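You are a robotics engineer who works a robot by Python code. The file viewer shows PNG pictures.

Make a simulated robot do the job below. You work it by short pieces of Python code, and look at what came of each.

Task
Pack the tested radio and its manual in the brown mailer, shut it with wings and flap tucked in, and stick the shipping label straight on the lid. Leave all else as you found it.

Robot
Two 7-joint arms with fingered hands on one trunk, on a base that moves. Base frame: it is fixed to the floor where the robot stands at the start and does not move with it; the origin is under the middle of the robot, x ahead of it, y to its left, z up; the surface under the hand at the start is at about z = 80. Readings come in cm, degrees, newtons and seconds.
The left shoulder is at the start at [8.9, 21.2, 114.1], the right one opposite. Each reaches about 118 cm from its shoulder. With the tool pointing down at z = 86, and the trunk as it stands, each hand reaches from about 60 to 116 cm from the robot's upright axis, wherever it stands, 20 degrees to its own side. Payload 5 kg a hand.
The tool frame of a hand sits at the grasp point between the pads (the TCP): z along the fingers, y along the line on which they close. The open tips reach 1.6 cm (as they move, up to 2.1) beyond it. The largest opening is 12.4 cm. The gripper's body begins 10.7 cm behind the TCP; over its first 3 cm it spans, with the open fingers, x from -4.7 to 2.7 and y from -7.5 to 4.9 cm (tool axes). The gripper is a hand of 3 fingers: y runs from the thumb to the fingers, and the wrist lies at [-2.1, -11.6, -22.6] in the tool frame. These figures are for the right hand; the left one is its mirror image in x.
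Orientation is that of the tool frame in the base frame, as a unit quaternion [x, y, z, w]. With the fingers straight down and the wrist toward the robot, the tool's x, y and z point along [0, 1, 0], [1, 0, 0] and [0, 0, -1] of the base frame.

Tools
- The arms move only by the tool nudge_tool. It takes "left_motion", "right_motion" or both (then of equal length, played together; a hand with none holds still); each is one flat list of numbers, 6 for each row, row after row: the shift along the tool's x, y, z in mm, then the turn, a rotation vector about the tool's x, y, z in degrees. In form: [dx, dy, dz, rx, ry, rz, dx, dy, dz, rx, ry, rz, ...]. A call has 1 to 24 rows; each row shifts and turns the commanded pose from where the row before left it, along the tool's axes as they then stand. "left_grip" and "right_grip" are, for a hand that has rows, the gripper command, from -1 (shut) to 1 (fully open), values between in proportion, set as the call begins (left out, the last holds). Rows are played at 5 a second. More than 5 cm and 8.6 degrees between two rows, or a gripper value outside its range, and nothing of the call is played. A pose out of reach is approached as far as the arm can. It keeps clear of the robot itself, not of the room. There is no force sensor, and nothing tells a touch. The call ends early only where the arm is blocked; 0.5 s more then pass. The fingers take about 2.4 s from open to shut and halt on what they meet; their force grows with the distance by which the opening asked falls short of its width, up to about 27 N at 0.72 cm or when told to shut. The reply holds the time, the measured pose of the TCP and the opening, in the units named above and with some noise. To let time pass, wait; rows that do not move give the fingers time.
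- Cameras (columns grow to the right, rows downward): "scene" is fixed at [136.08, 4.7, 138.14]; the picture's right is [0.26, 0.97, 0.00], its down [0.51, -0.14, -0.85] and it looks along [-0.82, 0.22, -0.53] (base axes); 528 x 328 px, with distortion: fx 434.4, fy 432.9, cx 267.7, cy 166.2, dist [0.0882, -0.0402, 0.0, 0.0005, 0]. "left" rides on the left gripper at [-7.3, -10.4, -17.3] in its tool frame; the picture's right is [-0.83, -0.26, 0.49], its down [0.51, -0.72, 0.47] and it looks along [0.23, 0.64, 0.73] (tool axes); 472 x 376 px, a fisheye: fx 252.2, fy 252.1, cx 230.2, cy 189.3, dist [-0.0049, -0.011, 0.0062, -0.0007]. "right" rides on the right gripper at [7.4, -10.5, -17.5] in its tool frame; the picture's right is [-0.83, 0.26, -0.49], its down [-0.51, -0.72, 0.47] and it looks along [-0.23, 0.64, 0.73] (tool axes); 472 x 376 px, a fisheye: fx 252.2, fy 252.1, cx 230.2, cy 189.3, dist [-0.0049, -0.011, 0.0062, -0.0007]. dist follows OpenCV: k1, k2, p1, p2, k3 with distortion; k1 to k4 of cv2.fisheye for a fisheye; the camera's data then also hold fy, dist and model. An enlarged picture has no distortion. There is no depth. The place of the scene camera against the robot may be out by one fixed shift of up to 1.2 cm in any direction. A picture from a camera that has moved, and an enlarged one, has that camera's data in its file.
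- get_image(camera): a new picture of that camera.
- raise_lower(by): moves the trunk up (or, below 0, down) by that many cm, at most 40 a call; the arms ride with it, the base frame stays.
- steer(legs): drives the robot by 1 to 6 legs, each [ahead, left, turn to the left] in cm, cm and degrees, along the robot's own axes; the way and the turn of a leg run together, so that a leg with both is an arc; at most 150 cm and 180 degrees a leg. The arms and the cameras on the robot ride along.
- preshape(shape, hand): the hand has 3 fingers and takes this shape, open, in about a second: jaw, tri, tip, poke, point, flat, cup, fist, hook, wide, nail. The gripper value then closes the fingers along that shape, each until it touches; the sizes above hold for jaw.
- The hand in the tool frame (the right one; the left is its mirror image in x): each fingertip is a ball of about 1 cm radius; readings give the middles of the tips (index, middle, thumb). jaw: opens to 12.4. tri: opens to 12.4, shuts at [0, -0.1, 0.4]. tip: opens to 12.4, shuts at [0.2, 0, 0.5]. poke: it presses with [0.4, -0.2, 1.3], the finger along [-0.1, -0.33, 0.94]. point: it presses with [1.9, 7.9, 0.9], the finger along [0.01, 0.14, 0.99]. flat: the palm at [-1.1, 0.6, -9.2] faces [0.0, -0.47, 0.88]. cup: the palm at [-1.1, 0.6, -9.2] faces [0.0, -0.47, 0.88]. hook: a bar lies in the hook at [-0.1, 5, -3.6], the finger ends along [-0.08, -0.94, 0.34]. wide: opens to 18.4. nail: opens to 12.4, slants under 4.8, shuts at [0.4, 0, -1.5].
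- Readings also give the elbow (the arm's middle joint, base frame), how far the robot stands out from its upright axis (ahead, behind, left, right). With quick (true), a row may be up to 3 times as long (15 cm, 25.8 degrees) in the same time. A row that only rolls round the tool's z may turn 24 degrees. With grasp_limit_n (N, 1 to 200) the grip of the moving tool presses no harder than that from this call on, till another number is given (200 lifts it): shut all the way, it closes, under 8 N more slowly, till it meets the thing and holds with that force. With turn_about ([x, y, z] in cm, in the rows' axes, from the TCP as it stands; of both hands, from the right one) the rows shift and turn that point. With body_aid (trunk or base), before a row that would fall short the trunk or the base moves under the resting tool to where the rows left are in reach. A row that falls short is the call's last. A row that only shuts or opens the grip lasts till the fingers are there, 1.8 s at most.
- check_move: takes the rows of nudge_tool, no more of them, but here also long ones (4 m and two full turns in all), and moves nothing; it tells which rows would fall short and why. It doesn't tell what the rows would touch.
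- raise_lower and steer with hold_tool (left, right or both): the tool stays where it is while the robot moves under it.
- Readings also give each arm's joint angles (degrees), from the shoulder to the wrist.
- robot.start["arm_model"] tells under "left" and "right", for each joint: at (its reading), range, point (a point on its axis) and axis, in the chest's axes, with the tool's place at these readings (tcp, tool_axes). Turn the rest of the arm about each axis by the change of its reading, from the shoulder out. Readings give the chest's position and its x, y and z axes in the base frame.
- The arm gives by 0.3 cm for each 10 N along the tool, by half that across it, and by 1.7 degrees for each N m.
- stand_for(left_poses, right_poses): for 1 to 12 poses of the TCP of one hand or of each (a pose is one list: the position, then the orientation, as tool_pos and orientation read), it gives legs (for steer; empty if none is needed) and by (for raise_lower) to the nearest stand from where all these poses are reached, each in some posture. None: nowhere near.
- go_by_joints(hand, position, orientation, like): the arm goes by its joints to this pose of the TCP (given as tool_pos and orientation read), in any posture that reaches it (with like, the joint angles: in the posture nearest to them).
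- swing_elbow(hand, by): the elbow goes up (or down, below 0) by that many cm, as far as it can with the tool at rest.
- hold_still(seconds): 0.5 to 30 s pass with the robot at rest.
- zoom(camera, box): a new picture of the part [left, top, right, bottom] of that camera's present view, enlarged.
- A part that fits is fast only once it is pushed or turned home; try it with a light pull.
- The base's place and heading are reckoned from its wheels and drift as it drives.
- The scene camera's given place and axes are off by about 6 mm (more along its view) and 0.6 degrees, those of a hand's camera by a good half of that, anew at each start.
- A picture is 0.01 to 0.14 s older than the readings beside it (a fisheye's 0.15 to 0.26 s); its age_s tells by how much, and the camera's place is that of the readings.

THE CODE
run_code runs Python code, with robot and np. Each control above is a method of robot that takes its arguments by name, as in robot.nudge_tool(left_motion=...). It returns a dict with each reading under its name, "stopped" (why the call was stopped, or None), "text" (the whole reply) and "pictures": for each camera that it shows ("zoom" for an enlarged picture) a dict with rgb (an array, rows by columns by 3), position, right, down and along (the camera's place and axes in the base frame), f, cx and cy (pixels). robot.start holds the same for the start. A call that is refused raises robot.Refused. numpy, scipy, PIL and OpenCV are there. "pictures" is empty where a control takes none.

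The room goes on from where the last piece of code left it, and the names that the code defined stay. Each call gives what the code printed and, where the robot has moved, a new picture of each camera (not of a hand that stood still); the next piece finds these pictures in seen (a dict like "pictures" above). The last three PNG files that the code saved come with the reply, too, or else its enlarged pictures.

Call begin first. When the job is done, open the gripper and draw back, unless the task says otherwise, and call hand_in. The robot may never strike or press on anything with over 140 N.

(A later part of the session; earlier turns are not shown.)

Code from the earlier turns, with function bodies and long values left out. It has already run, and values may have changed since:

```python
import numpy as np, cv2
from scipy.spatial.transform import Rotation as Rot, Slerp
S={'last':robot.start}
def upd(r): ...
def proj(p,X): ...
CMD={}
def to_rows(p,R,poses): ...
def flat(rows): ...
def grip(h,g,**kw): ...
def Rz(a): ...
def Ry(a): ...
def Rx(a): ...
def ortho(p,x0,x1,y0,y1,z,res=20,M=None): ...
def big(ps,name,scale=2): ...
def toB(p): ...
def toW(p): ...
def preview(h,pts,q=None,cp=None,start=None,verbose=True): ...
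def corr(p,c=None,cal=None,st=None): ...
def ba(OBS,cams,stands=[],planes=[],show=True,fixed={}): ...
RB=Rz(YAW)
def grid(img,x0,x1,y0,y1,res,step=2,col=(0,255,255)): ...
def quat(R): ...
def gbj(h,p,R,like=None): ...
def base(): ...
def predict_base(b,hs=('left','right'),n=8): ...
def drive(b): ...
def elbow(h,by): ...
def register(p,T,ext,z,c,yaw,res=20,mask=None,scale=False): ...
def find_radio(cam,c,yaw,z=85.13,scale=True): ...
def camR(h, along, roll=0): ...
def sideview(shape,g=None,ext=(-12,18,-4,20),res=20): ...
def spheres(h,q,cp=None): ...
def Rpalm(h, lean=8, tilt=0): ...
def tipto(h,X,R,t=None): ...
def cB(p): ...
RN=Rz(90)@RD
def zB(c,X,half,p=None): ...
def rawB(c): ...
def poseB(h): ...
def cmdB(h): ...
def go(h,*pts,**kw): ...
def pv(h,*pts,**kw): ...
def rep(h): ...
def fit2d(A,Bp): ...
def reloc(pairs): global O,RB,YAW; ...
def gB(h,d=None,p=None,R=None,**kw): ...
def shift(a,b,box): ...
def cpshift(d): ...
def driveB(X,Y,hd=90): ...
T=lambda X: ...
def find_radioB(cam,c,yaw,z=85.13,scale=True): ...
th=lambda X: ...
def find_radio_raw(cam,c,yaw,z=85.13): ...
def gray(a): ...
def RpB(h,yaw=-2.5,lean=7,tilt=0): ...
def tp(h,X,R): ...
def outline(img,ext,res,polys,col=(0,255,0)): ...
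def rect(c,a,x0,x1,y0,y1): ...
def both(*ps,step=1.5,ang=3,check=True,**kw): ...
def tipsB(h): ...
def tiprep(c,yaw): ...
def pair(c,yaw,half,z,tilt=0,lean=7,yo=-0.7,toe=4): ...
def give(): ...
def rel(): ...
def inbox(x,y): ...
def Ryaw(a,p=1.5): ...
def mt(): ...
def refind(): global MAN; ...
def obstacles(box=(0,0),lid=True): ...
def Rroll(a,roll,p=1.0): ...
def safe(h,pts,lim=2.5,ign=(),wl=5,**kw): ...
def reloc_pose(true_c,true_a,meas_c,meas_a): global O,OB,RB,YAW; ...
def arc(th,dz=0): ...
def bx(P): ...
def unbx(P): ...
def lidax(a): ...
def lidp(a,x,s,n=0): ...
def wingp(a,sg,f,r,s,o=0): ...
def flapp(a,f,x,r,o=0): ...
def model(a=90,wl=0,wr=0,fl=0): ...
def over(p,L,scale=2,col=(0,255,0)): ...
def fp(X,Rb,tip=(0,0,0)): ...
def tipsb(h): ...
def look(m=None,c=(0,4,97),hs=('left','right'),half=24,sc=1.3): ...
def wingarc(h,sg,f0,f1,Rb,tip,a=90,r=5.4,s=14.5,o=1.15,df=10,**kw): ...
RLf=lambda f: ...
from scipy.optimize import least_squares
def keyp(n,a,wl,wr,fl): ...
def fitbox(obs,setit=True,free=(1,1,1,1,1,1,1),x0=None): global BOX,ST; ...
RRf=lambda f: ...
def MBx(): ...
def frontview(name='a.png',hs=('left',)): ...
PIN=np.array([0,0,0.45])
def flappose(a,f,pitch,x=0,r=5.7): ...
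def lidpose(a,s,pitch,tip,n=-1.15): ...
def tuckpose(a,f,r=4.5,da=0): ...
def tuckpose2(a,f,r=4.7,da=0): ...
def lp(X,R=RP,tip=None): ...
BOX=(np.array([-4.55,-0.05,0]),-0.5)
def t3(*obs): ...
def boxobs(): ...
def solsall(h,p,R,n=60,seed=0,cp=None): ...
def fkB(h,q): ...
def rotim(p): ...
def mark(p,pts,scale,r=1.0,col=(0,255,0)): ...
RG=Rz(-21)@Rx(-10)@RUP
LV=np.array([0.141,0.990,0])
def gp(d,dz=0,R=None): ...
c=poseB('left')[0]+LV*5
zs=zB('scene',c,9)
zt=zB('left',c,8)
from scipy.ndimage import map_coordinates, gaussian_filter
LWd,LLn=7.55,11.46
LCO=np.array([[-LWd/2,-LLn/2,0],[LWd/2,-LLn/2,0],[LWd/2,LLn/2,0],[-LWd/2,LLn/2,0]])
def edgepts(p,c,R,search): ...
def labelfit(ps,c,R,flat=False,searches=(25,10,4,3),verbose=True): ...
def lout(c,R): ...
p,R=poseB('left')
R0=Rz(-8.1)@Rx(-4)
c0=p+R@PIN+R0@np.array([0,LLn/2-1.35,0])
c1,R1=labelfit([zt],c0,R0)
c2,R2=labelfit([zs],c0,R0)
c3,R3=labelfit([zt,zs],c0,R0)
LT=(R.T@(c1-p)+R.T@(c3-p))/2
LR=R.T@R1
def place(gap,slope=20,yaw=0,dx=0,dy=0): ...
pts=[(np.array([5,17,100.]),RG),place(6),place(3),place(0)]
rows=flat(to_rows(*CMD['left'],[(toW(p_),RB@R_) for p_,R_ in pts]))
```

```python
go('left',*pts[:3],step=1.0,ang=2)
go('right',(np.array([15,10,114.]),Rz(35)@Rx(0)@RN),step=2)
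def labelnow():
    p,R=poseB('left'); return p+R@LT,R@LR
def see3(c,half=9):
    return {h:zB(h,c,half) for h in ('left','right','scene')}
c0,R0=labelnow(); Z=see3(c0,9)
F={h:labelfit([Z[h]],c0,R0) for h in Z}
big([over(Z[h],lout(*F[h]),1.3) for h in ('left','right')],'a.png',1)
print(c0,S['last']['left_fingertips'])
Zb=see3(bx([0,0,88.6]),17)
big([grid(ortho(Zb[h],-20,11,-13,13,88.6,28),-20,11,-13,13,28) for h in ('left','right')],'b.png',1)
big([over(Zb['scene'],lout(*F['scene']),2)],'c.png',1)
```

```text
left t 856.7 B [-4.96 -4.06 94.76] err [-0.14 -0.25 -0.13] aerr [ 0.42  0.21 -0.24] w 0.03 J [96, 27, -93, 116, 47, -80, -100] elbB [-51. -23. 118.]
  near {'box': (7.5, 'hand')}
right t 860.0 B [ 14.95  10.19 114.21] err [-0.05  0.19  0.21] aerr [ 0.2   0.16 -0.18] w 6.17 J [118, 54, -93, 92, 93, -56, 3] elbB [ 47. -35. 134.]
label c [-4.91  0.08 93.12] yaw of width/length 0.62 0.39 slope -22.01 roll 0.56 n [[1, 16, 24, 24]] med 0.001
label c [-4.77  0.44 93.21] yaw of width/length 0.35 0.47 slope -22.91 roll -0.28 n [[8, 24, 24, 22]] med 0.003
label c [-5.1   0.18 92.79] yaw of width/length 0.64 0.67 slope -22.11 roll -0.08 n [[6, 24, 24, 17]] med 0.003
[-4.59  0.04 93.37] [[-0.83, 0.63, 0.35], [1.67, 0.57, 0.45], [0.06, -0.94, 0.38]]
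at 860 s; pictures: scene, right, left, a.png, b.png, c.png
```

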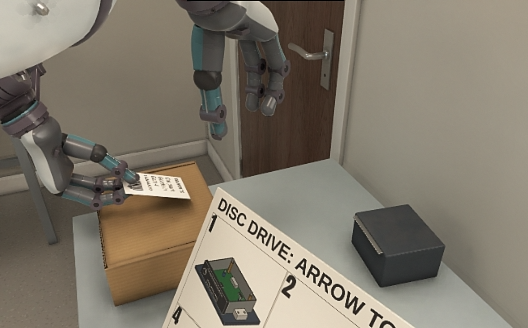

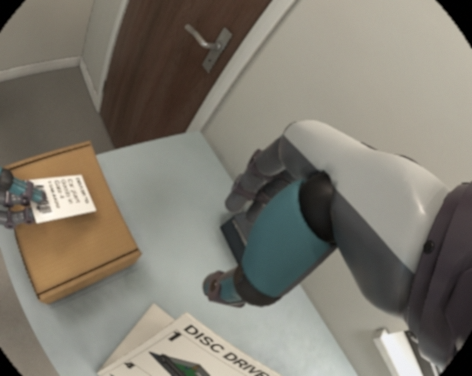

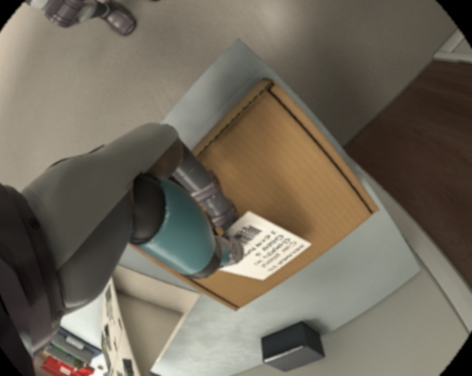

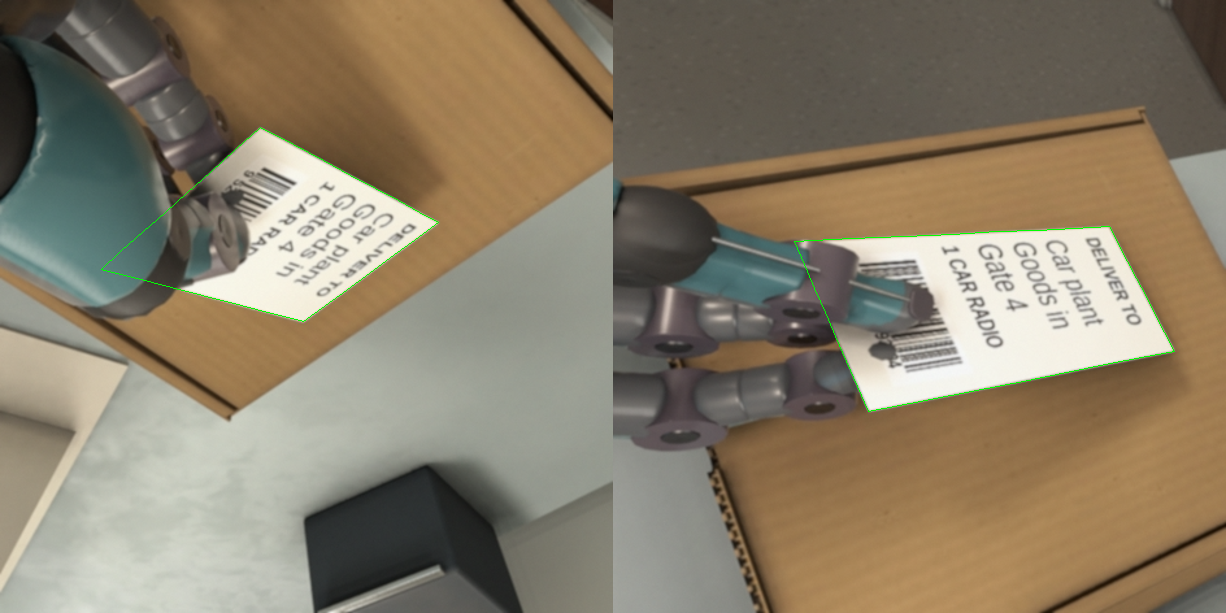

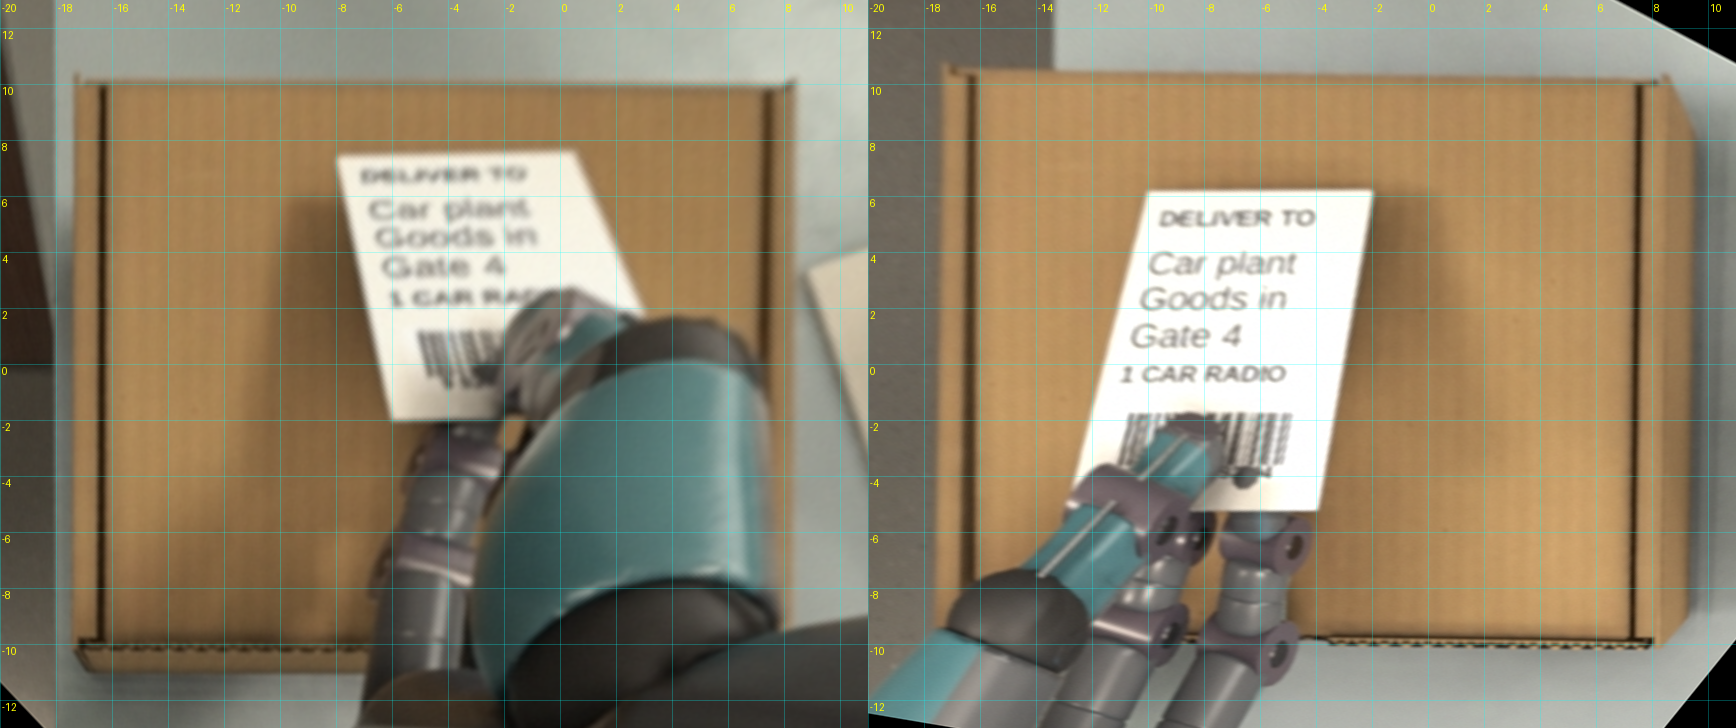

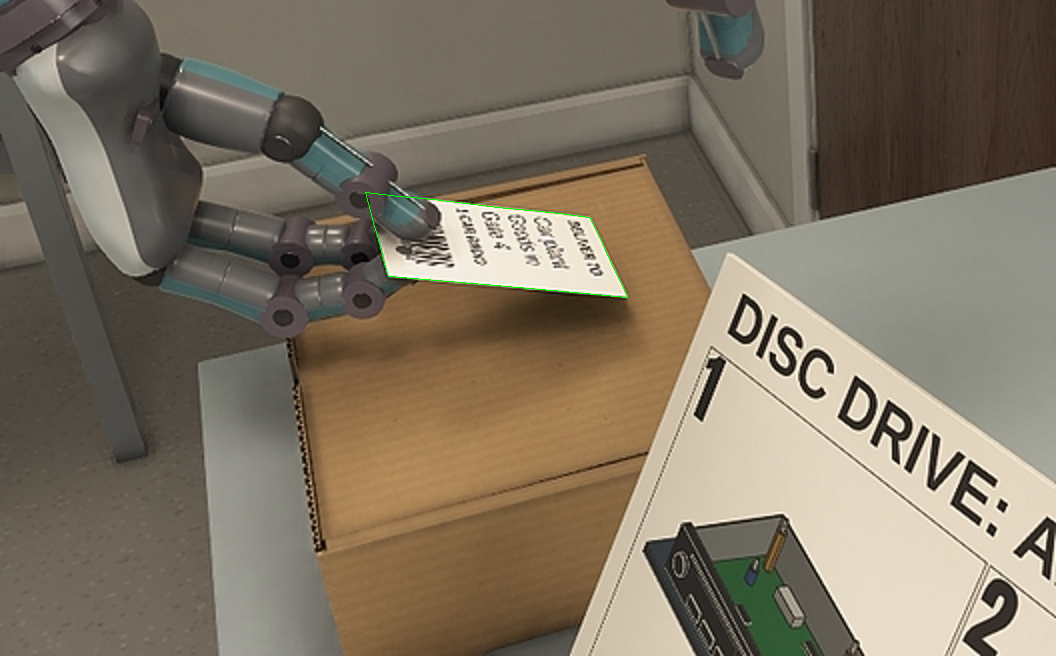

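```python
BOX=(np.array([-4.55,0.1,0]),-0.6)
p,R=poseB('left'); cc,RR=F['left']; LT=R.T@(cc-p); LR=R.T@RR
go('left',place(1.0,22),step=0.5,ang=1,lim=1)
c0,R0=labelnow(); Z=see3(c0,9); F={h:labelfit([Z[h]],c0,R0) for h in Z}
p,R=poseB('left'); cc,RR=F['left']; LT=R.T@(cc-p); LR=R.T@RR
go('left',place(-0.25,22),step=0.15,ang=1,lim=1)
c0,R0=labelnow(); Z=see3(c0,9); F={h:labelfit([Z[h]],c0,R0) for h in Z}
for h in F: print(h,unbx(lout(*F[h])[0][:4]).round(2).tolist())
big([Z[h] for h in ('left','right')],'a.png',1.9); big([Z['scene']],'b.png',2.2)
print(tipsb('left'))
```

```text
left t 861.1 B [-4.71 -3.86 92.91] err [-0.13 -0.22 -0.39] aerr [ 0.01 -0.02 -0.07] w 0.03 J [95, 27, -94, 115, 46, -78, -101] elbB [-51. -23. 118.]
  near {'box': (5.9, 'hand')}
label c [-4.54  0.19 91.52] yaw of width/length -0.64 -0.62 slope -21.87 roll -0.04 n [[1, 16, 24, 24]] med 0.001
label c [-4.66  0.67 91.82] yaw of width/length 0.06 0.79 slope -22.48 roll -1.74 n [[7, 24, 24, 23]] med 0.002
label c [-4.88  0.39 91.24] yaw of width/length 1.06 1.85 slope -21.40 roll -2.03 n [[6, 24, 24, 18]] med 0.002
left t 863.4 B [-4.83 -3.69 91.51] err [-0.13 -0.17 -0.39] aerr [0.23 0.06 0.12] w 0.03 J [94, 27, -95, 114, 45, -77, -101] elbB [-51. -23. 117.]
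  near {'box': (4.6, 'hand')}
label c [-5.    0.56 90.43] yaw of width/length 1.55 1.78 slope -17.49 roll -0.73 n [[0, 17, 24, 24]] med 0.001
label c [-4.78  0.97 90.55] yaw of width/length 0.99 1.50 slope -18.79 roll -1.48 n [[7, 24, 24, 23]] med 0.001
label c [-5.09  0.71 90.1 ] yaw of width/length 1.31 1.64 slope -17.80 roll -1.00 n [[7, 24, 24, 19]] med 0.001
left [[-4.0, -5.15, 92.2], [3.55, -4.87, 92.11], [3.09, 6.05, 88.66], [-4.45, 5.77, 88.76]]
right [[-3.81, -4.66, 92.49], [3.73, -4.45, 92.3], [3.34, 6.4, 88.61], [-4.21, 6.19, 88.8]]
scene [[-4.1, -4.98, 91.91], [3.44, -4.73, 91.78], [3.02, 6.18, 88.28], [-4.53, 5.93, 88.41]]
[[-1.03 -3.57 90.77]
 [ 1.18 -4.   90.75]
 [-0.02 -3.08 92.19]]
at 863 s; pictures: scene, left, a.png, b.png
```

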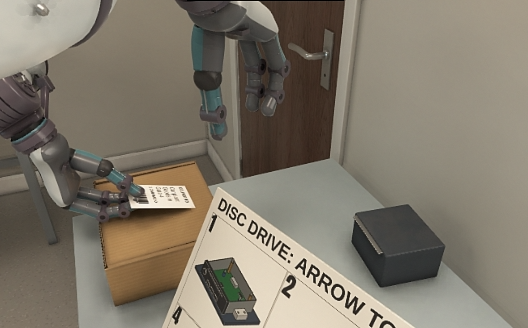

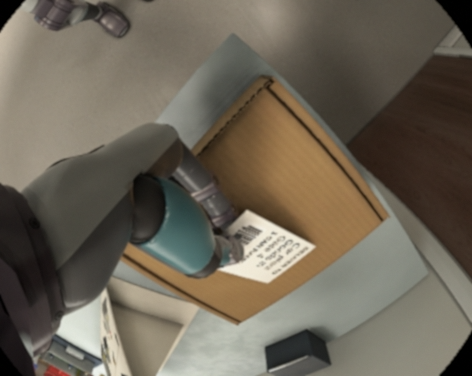

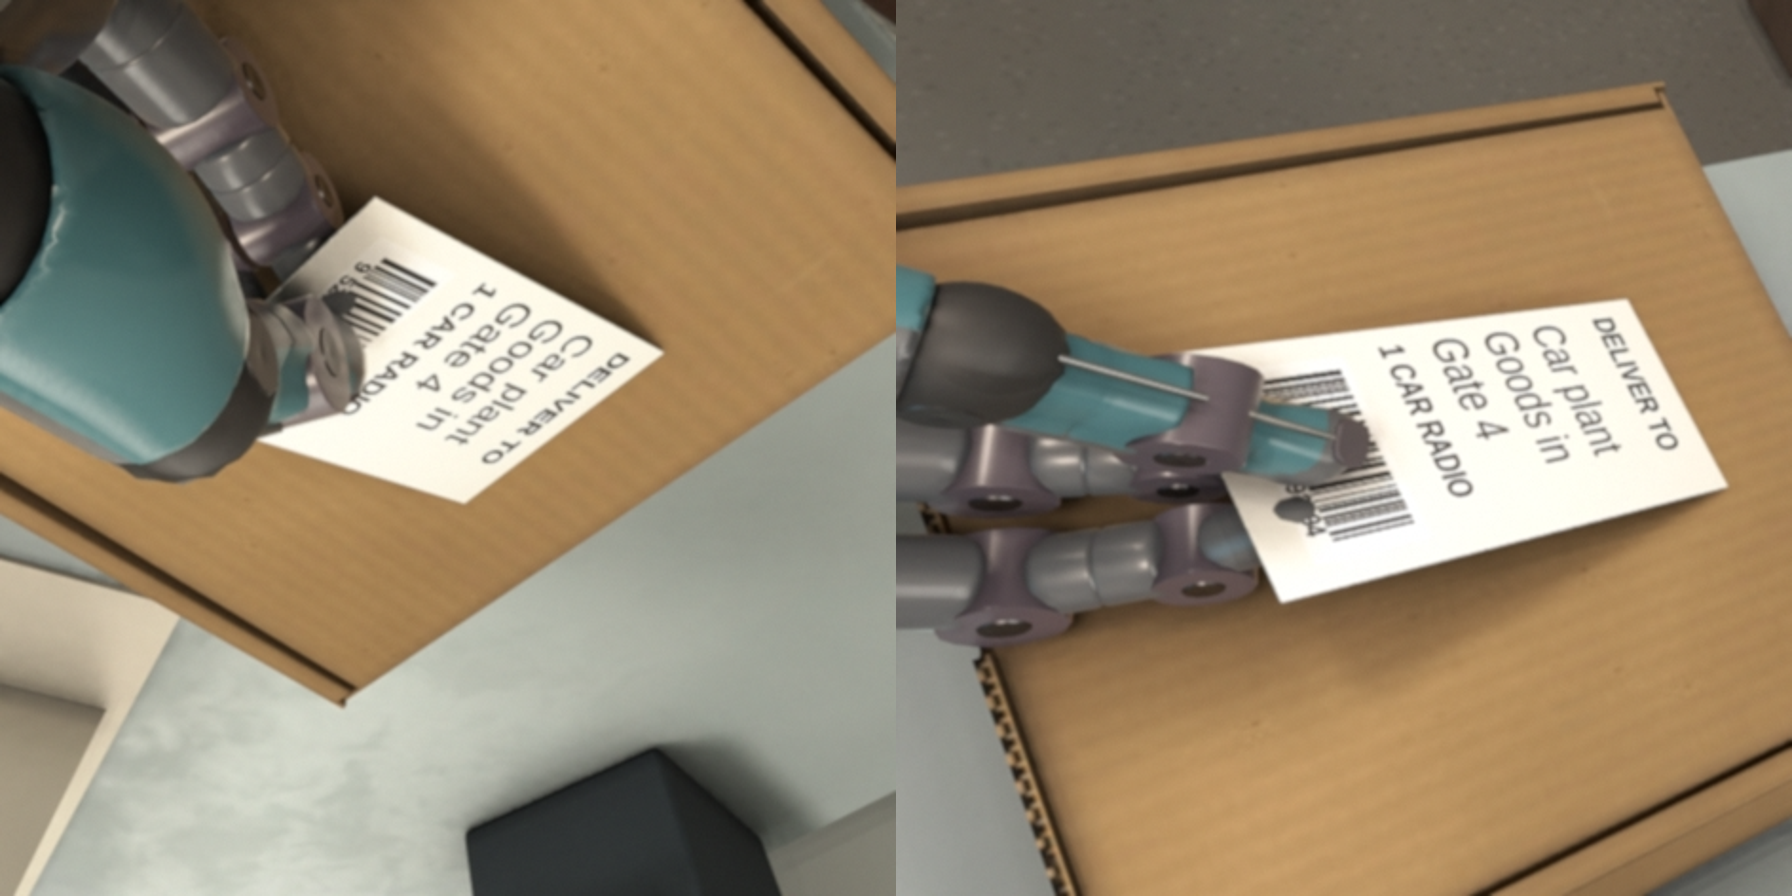

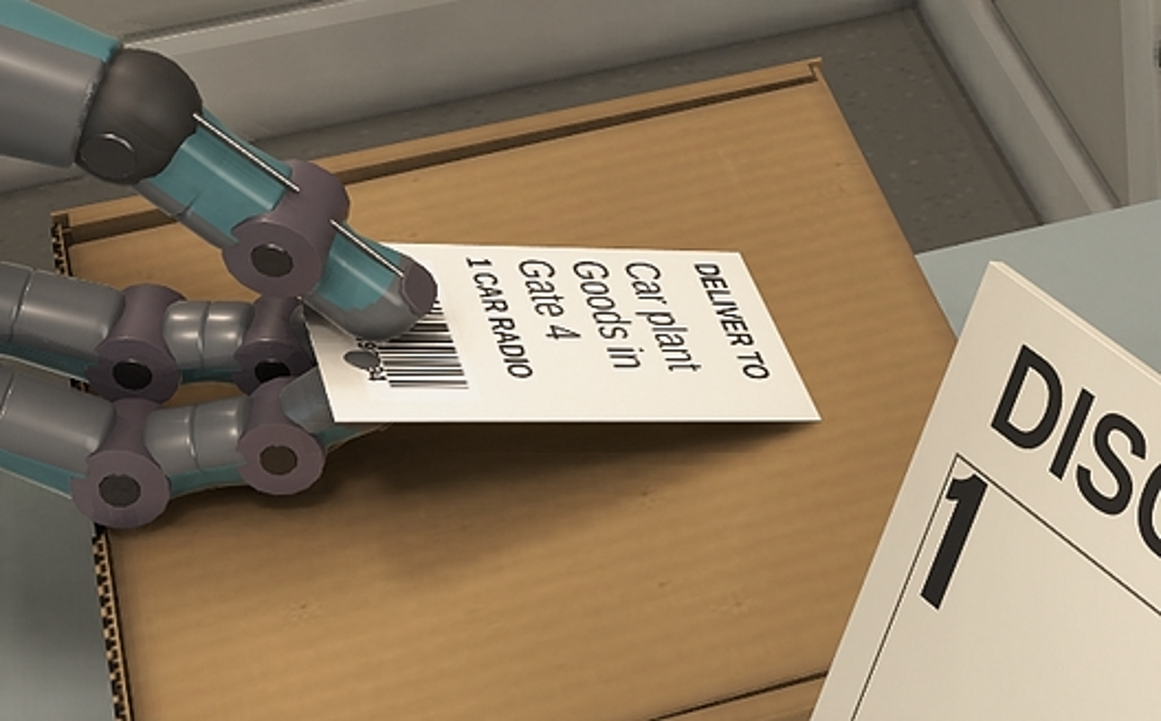

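```python
def turnabout(h,X,ang,d=(0,0,0),**kw):
    p,R=cmdB(h); Q=Rz(ang); return gB(h,p=Q@(p-X)+X+np.array(d),R=Q@R,**kw)
def meas(init=None,show=True,flat=False,hs=('left','right','scene')):
    global Z,F
    c0,R0=init or F['right']; Z={h:zB(h,c0,9) for h in hs}; F={h:labelfit([Z[h]],c0,R0,flat=flat) for h in Z}
    if show: big([Z[h] for h in hs if h!='scene'],'a.png',1.9); big([Z['scene']],'b.png',2.2)
p,R=poseB('left'); turnabout('left',p+R@PIN,-2.0,(0.1,0,0),ang=0.5)
upd(robot.hold_still(seconds=0.5))
meas(); print(S['last']['left_fingertips'])
```

```text
Traceback (most recent call last):
  File "code165", line 7, in <module>
    p,R=poseB('left'); turnabout('left',p+R@PIN,-2.0,(0.1,0,0),ang=0.5)
                       ~~~~~~~~~^^^^^^^^^^^^^^^^^^^^^^^^^^^^^^^^^^^^^^^
TypeError: turnabout() got multiple values for argument 'ang'
at 863 s; pictures: none, as the robot has not moved
```

```python
def turnabout(h,X,deg,d=(0,0,0),**kw):
    p,R=cmdB(h); Q=Rz(deg); return gB(h,p=Q@(p-X)+X+np.array(d),R=Q@R,**kw)
p,R=poseB('left'); turnabout('left',p+R@PIN,-2.0,(0.1,0,0),ang=0.5)
upd(robot.hold_still(seconds=0.5))
meas(); print(S['last']['left_fingertips'])
```

```text
left t 864.6 B [-4.76 -3.72 91.61] err [-0.14 -0.2  -0.29] aerr [0.21 0.03 0.21] w 0.03 J [94, 28, -95, 114, 45, -76, -103] elbB [-51. -23. 118.]
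label c [-4.64  0.44 90.47] yaw of width/length -1.05 -1.09 slope -17.27 roll 0.11 n [[0, 17, 24, 24]] med 0.002
label c [-4.52  0.92 90.48] yaw of width/length -1.52 -1.28 slope -18.46 roll -0.71 n [[7, 24, 24, 23]] med 0.001
label c [-4.9   0.67 90.02] yaw of width/length -1.27 -1.16 slope -17.61 roll -0.34 n [[7, 24, 24, 19]] med 0.004
[[-0.9, 0.82, 0.35], [1.42, 0.65, 0.47], [0.06, -0.94, 0.38]]
at 865 s; pictures: scene, a.png, b.png
```

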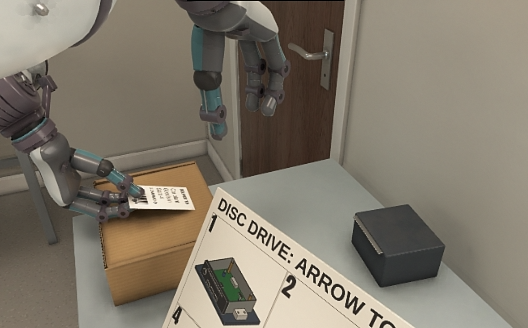

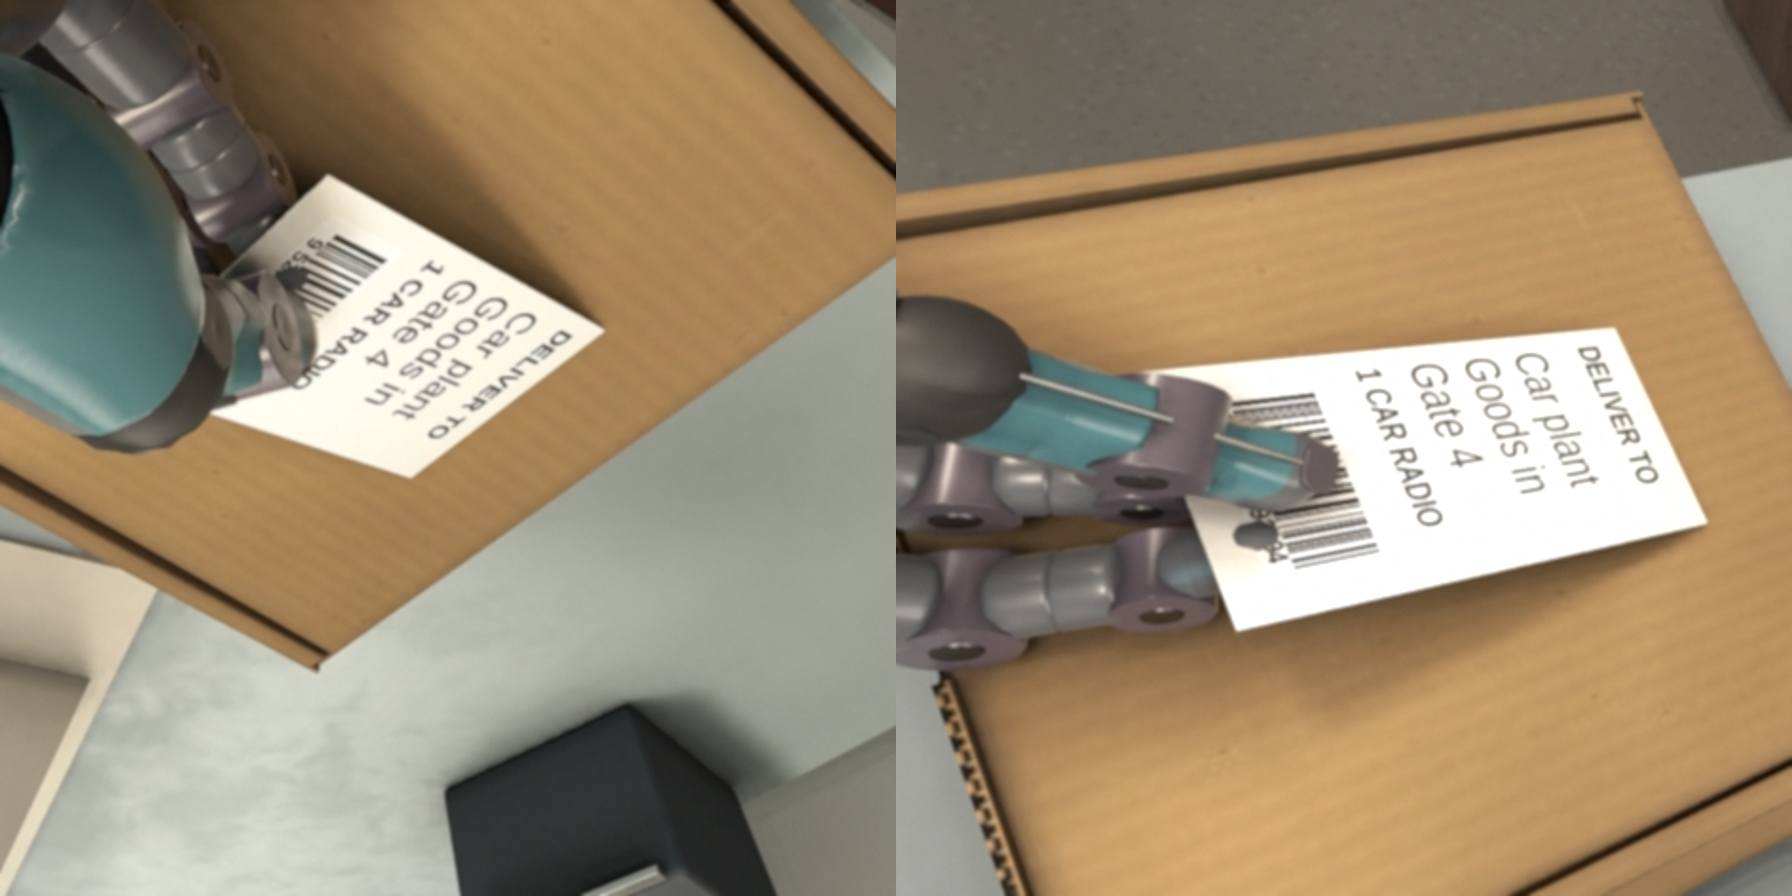

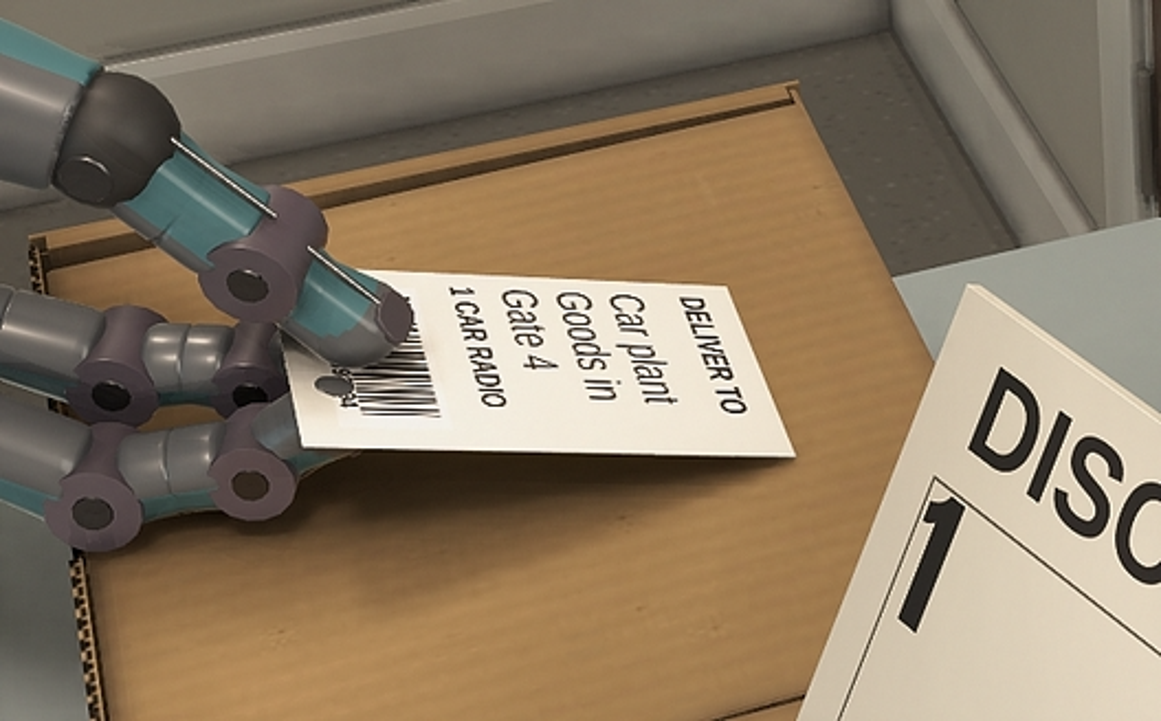

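```python
gB('left',d=[0,0,0.5],step=0.25,quiet=True)
r=grip('left',-0.87)
meas(show=False)
gB('left',d=[0,-0.7,0],step=0.15)
meas(); print(tipsb('left'))
```

```text
left width 0.63 [[-0.89, 1.18, 0.55], [1.64, 1.28, 0.54], [0.02, -1.55, 0.38]]
label c [-4.62  0.33 90.57] yaw of width/length -2.09 -1.99 slope -19.52 roll -0.28 n [[0, 13, 24, 24]] med 0.002
label c [-4.47  0.77 90.64] yaw of width/length -2.60 -2.26 slope -20.07 roll -0.93 n [[6, 24, 24, 21]] med 0.004
label c [-4.86  0.5  90.12] yaw of width/length -2.28 -2.02 slope -18.95 roll -0.75 n [[6, 24, 24, 16]] med 0.007
left t 868.4 B [-4.87 -4.26 92.04] err [-0.26 -0.03 -0.36] aerr [ 0.03 -0.07 -0.01] w 0.74 J [95, 28, -95, 115, 45, -77, -102] elbB [-51. -23. 117.]
label c [-4.51  0.16 90.28] yaw of width/length -2.13 -2.02 slope -16.71 roll -0.37 n [[0, 13, 24, 24]] med 0.0
label c [-4.51  0.65 90.42] yaw of width/length -2.62 -2.27 slope -18.18 roll -1.08 n [[6, 24, 24, 22]] med 0.002
label c [-4.92  0.41 89.91] yaw of width/length -2.47 -2.24 slope -17.04 roll -0.76 n [[7, 24, 24, 18]] med 0.01
[[-1.12 -4.26 90.59]
 [ 1.16 -4.96 90.74]
 [-0.01 -3.37 93.27]]
at 868 s; pictures: scene, left, a.png, b.png
```

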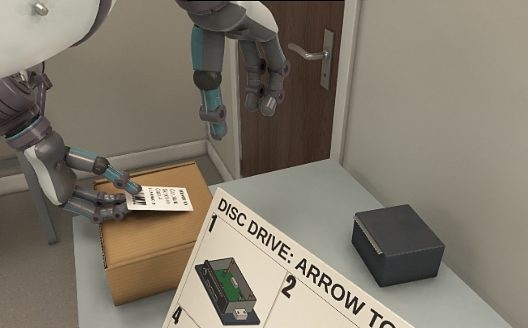

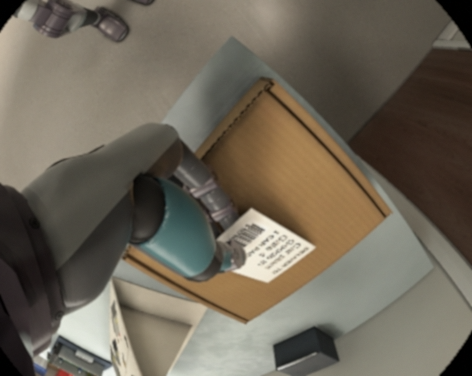

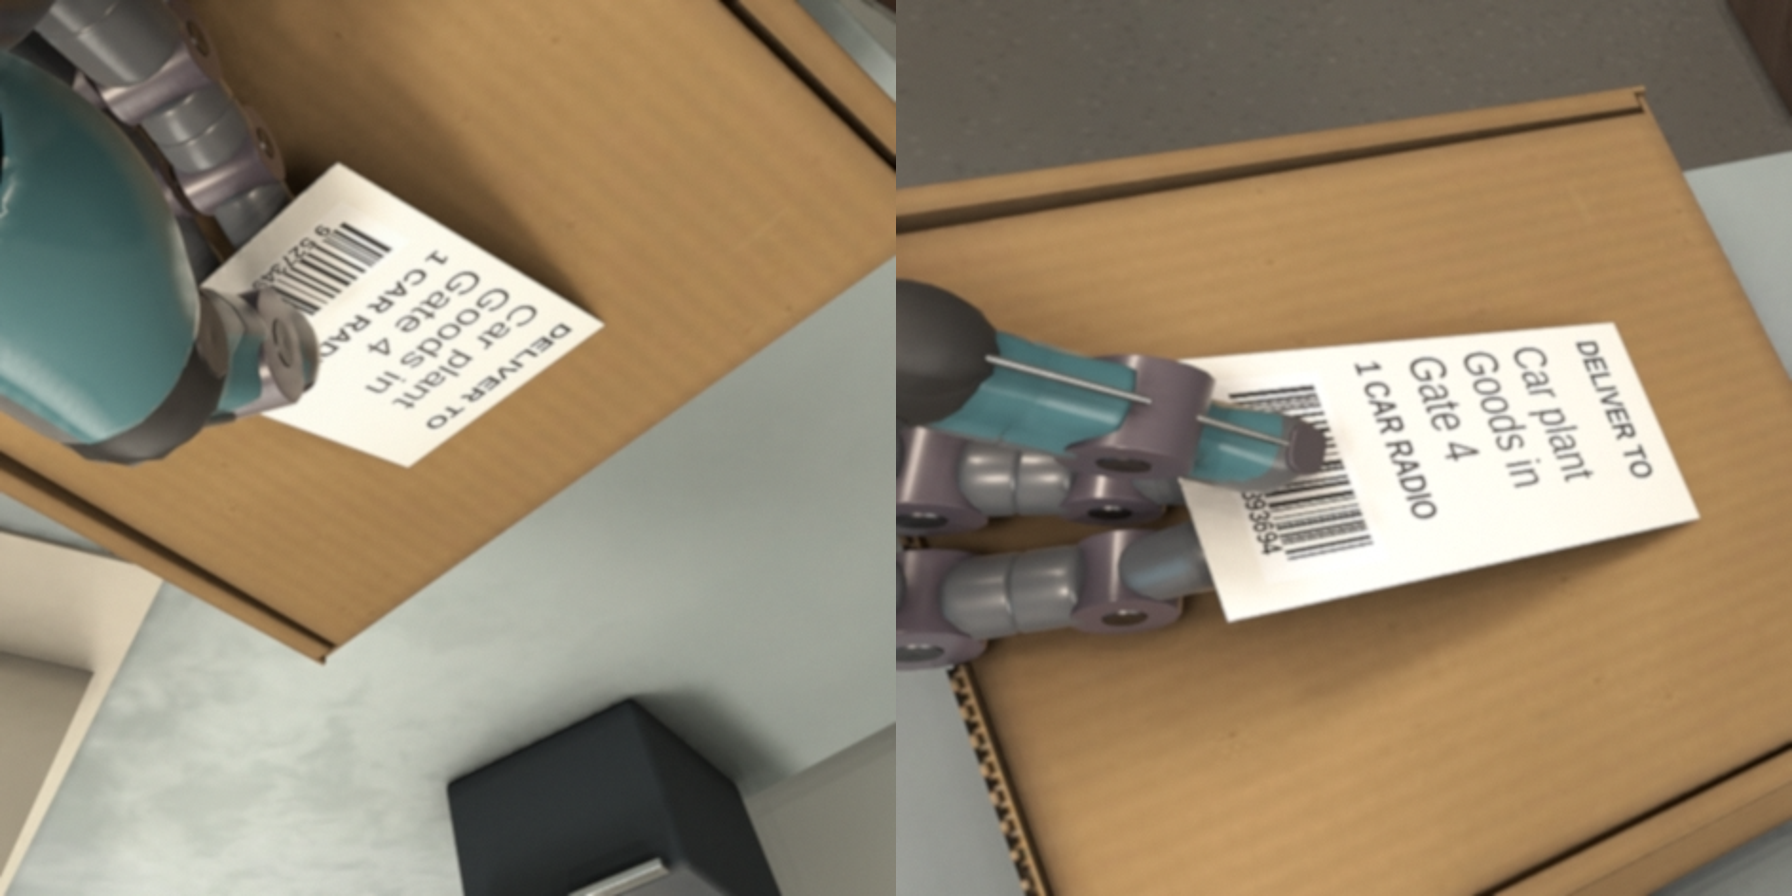

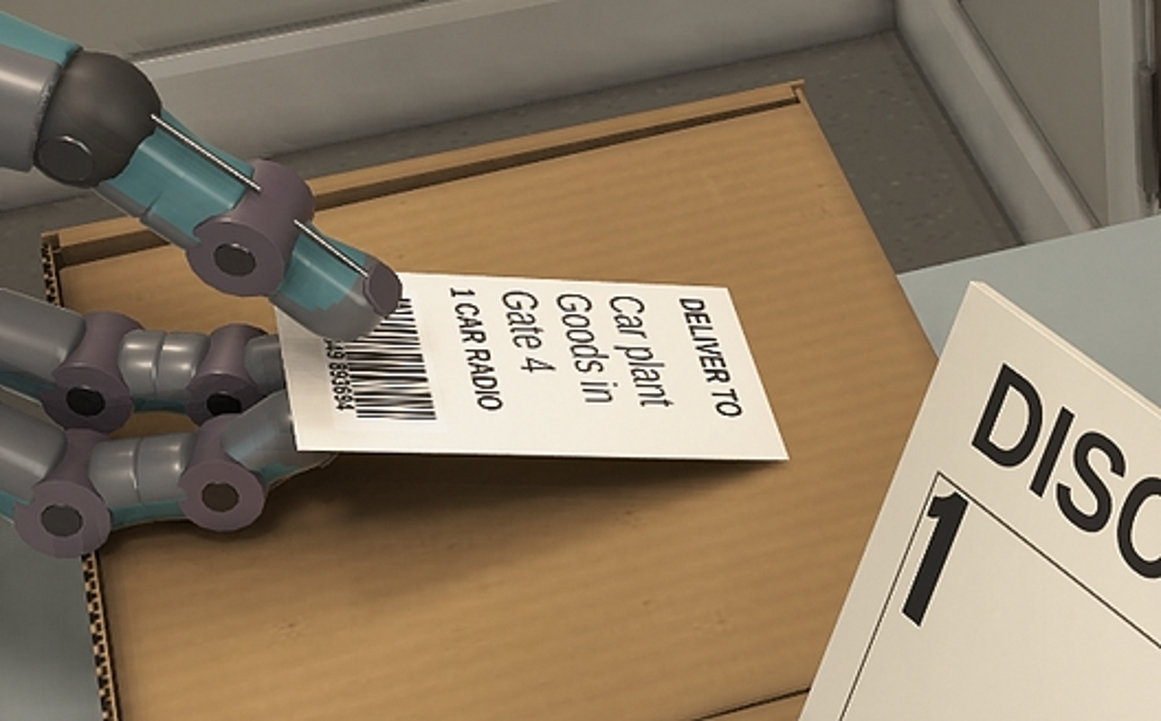

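```python
gB('left',d=[0.27,0,0],step=0.07)
upd(robot.hold_still(seconds=0.5))
meas(show=False)
```

```text
left t 869.3 B [-4.31 -4.31 92.12] err [ 0.03 -0.09 -0.28] aerr [ 0.2  -0.04 -0.11] w 0.78 J [95, 28, -95, 115, 45, -77, -102] elbB [-51. -23. 117.]
label c [-4.43  0.17 90.44] yaw of width/length -0.89 -0.78 slope -16.81 roll -0.36 n [[0, 13, 24, 24]] med 0.001
label c [-4.4   0.66 90.38] yaw of width/length -1.52 -1.17 slope -18.16 roll -1.09 n [[6, 24, 24, 22]] med 0.003
label c [-4.76  0.4  89.95] yaw of width/length -1.19 -0.96 slope -17.30 roll -0.74 n [[5, 24, 24, 17]] med 0.005
at 870 s; pictures: scene, 1239_zoom.png, 1241_zoom.png, 1243_zoom.png
```

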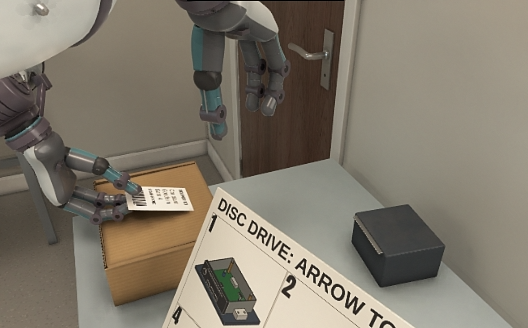

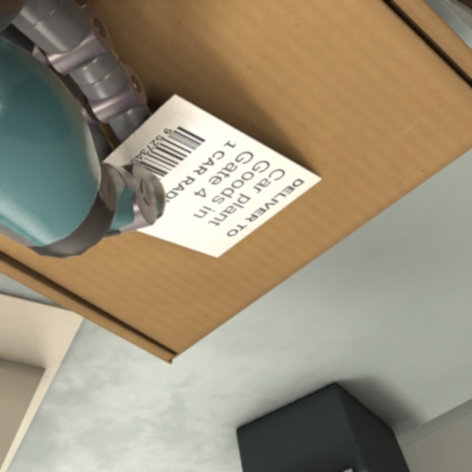

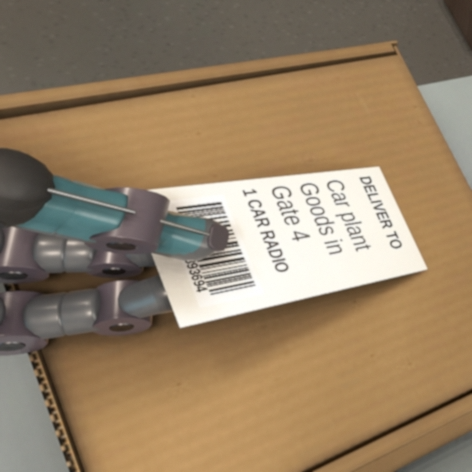

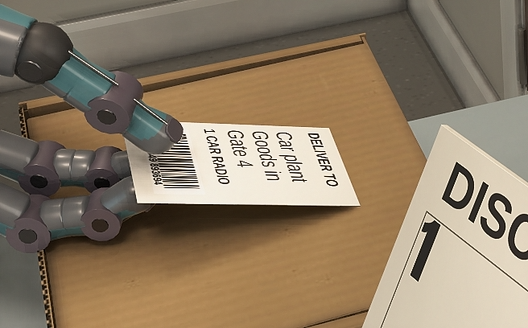

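```python
gB('left',d=[0,-2.6,0],step=0.13)
gB('left',d=[0,-2,2],step=0.6,quiet=True)
upd(robot.hold_still(seconds=0.5))
meas(init=(np.array([-4.45,0.1,88.6]),Rz(-0.8)))
```

```text
left t 874.1 B [-4.55 -6.86 91.94] err [-0.21 -0.04 -0.46] aerr [ 0.2  -0.04 -0.11] w 0.76 J [94, 28, -96, 118, 44, -79, -100] elbB [-51. -24. 117.]
label c [-4.84  0.72 88.45] yaw of width/length -7.40 -7.40 slope 0.66 roll -0.04 n [[24, 24, 24, 24]] med 0.001
label c [-5.09  1.02 88.26] yaw of width/length -7.92 -7.96 slope 1.43 roll -1.95 n [[24, 24, 24, 24]] med 0.016
label c [-5.52  0.77 88.01] yaw of width/length -7.75 -7.77 slope 1.35 roll -0.65 n [[24, 24, 24, 24]] med 0.012
at 876 s; pictures: scene, left, a.png, b.png
```

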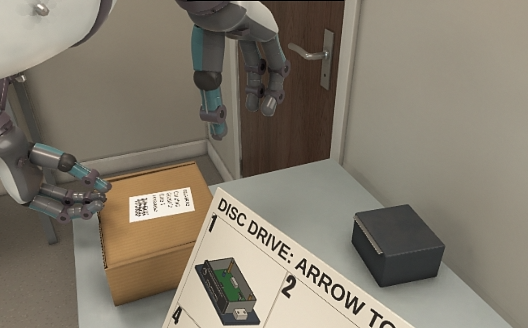

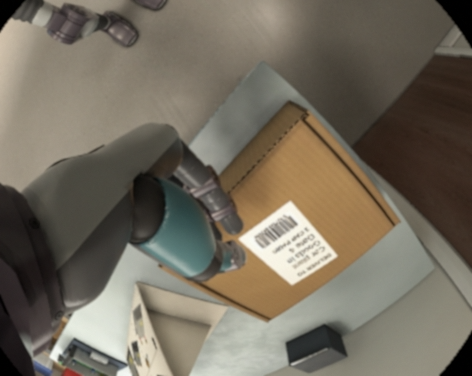

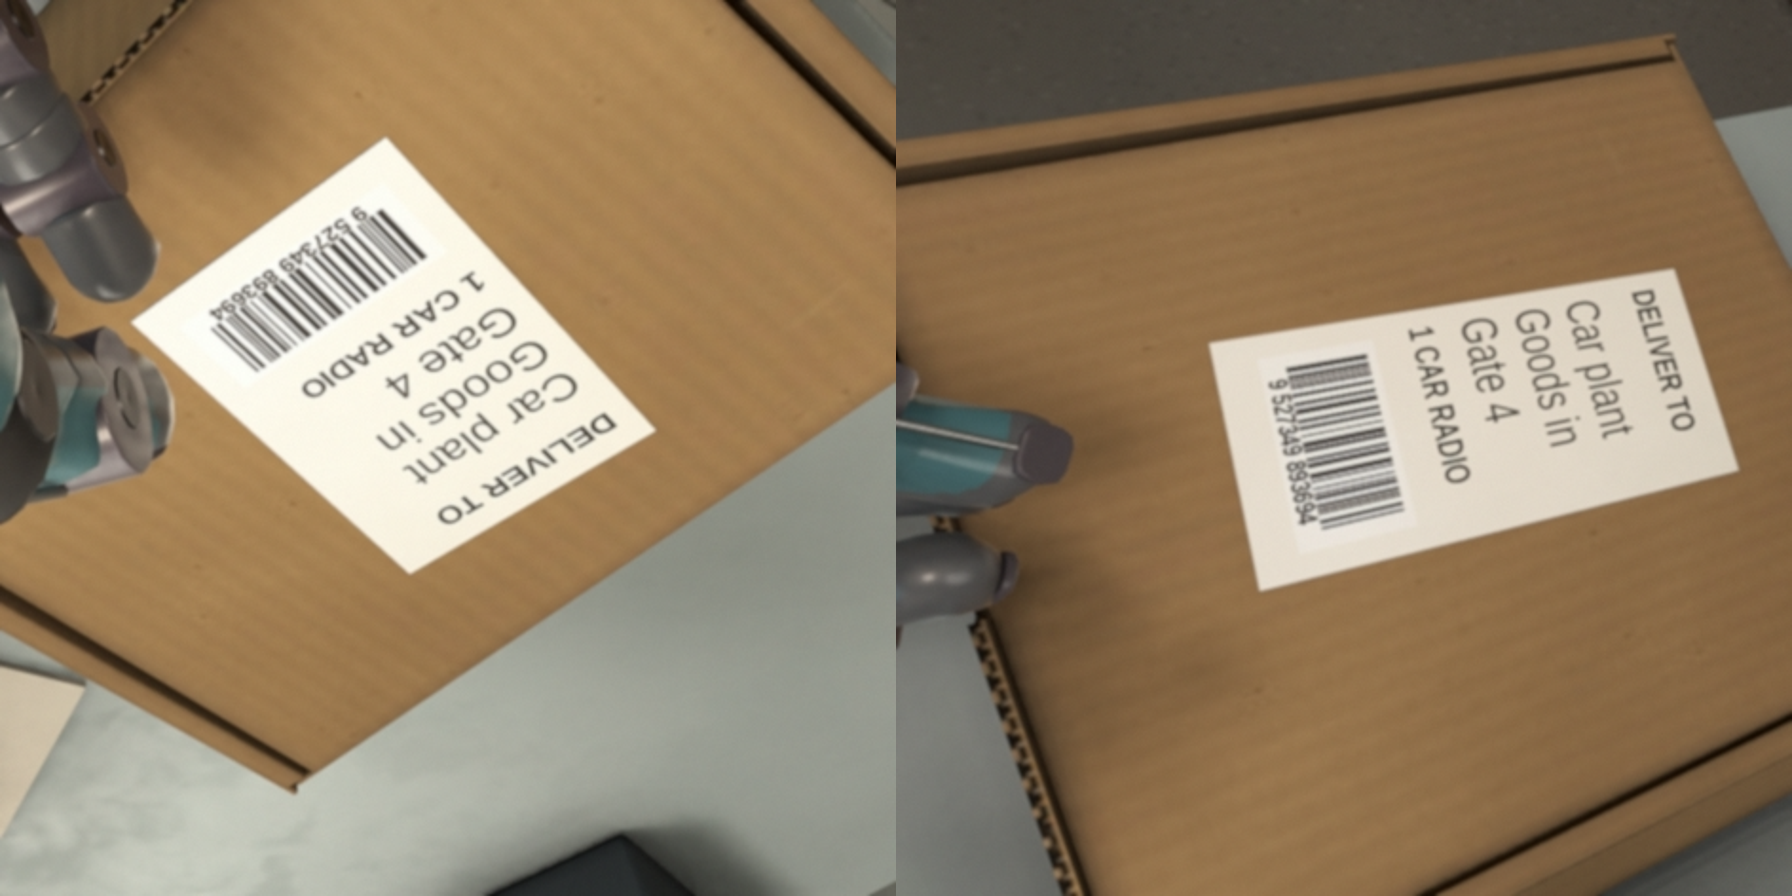

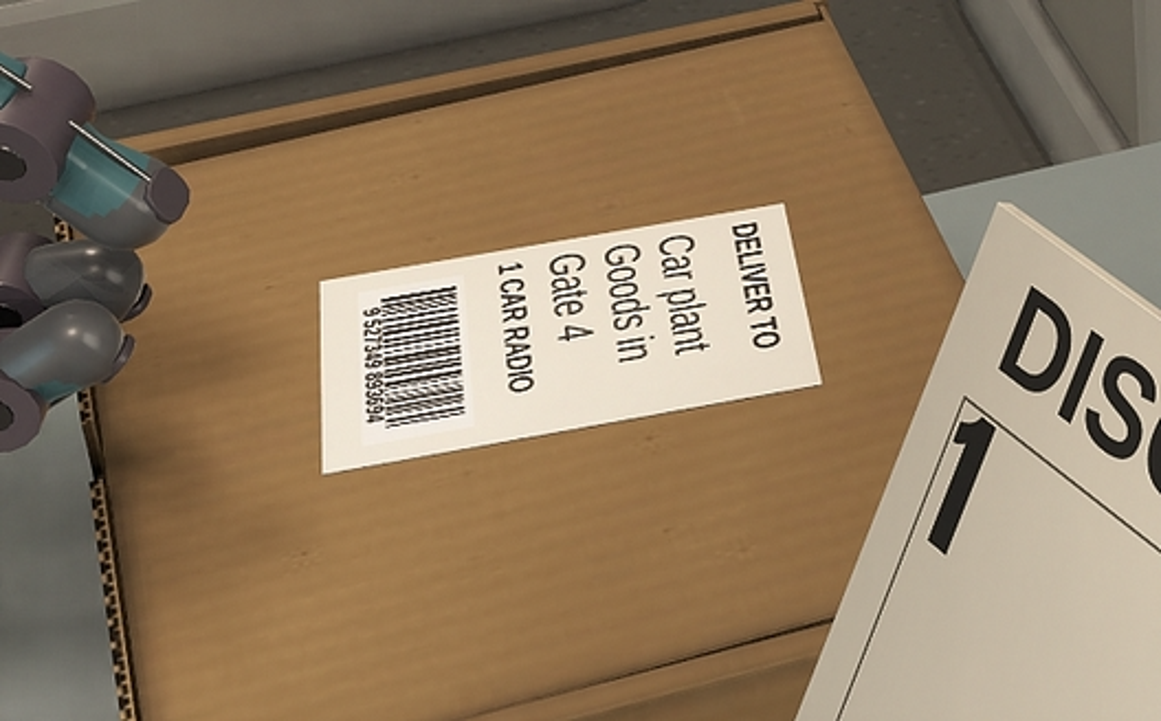

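```python
p,R=cmdB('left')
go('left',(np.array([-12,-10,101.]),R),(np.array([-26,-2,102.]),Rz(-20)@R),step=2,ang=4)
r=grip('right',1.0); MO=np.array(r['right_fingertips'][1])
RNU=Ry(4)@Rx(22)@RN
print((RNU@np.array(r['right_fingertips']).T).T.round(2))
def rp_(X,R=None,tip=None):
    R=RNU if R is None else R
    return (np.array(X,float)-R@(MO if tip is None else tip),R)
go('right',rp_([-2,0,108]),rp_([-11,-3.5,100]),step=2.5,ang=5)
go('right',rp_([-11,-3.5,90.2]),step=1.2,lim=1,ign=('table',))
print(tipsB('right'))
meas(init=(np.array([-4.84,0.72,88.45]),Rz(-7.5)))
```

```text
left t 879.7 B [-25.88  -2.01 101.67] err [ 0.12 -0.01 -0.33] aerr [-0.08 -0.12  0.12] w 0.76 J [103, 59, -91, 122, 70, -61, -149] elbB [-71. -38. 126.]
right width 12.13 [[0.9, 7.12, 0.4], [-1.63, 7.08, 0.56], [0.04, -7.19, 0.18]]
[[-0.74  6.75  2.35]
 [ 1.77  6.77  2.01]
 [-0.24 -6.6  -2.85]]
right t 885.7 B [-12.65 -10.01  98.27] err [0.12 0.26 0.28] aerr [ 0.16  0.2  -0.31] w 12.13 J [98, 34, -100, 132, 11, -93, 103] elbB [ 34. -26. 120.]
right t 888.0 B [-12.66 -10.16  88.44] err [0.12 0.11 0.25] aerr [ 0.16  0.2  -0.31] w 12.13 J [91, 33, -107, 126, 1, -89, 108] elbB [ 33. -27. 115.]
  near {'box': (7.6, 'hand')}
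[[-13.35  -3.42  90.82]
 [-10.84  -3.41  90.47]
 [-12.94 -16.75  85.57]]
label c [-4.88  0.99 88.19] yaw of width/length -7.58 -7.57 slope 1.19 roll 0.38 n [[2, 18, 24, 9]] med 0.003
label c [-19.26 -26.48 101.38] yaw of width/length 2.36 6.26 slope -7.06 roll -28.74 n [[4, 4, 4, 4]] med 0.0
label c [-5.46  0.77 88.05] yaw of width/length -7.73 -7.74 slope 1.36 roll -0.58 n [[24, 24, 24, 20]] med 0.007
at 888 s; pictures: scene, right, left, a.png, b.png
```

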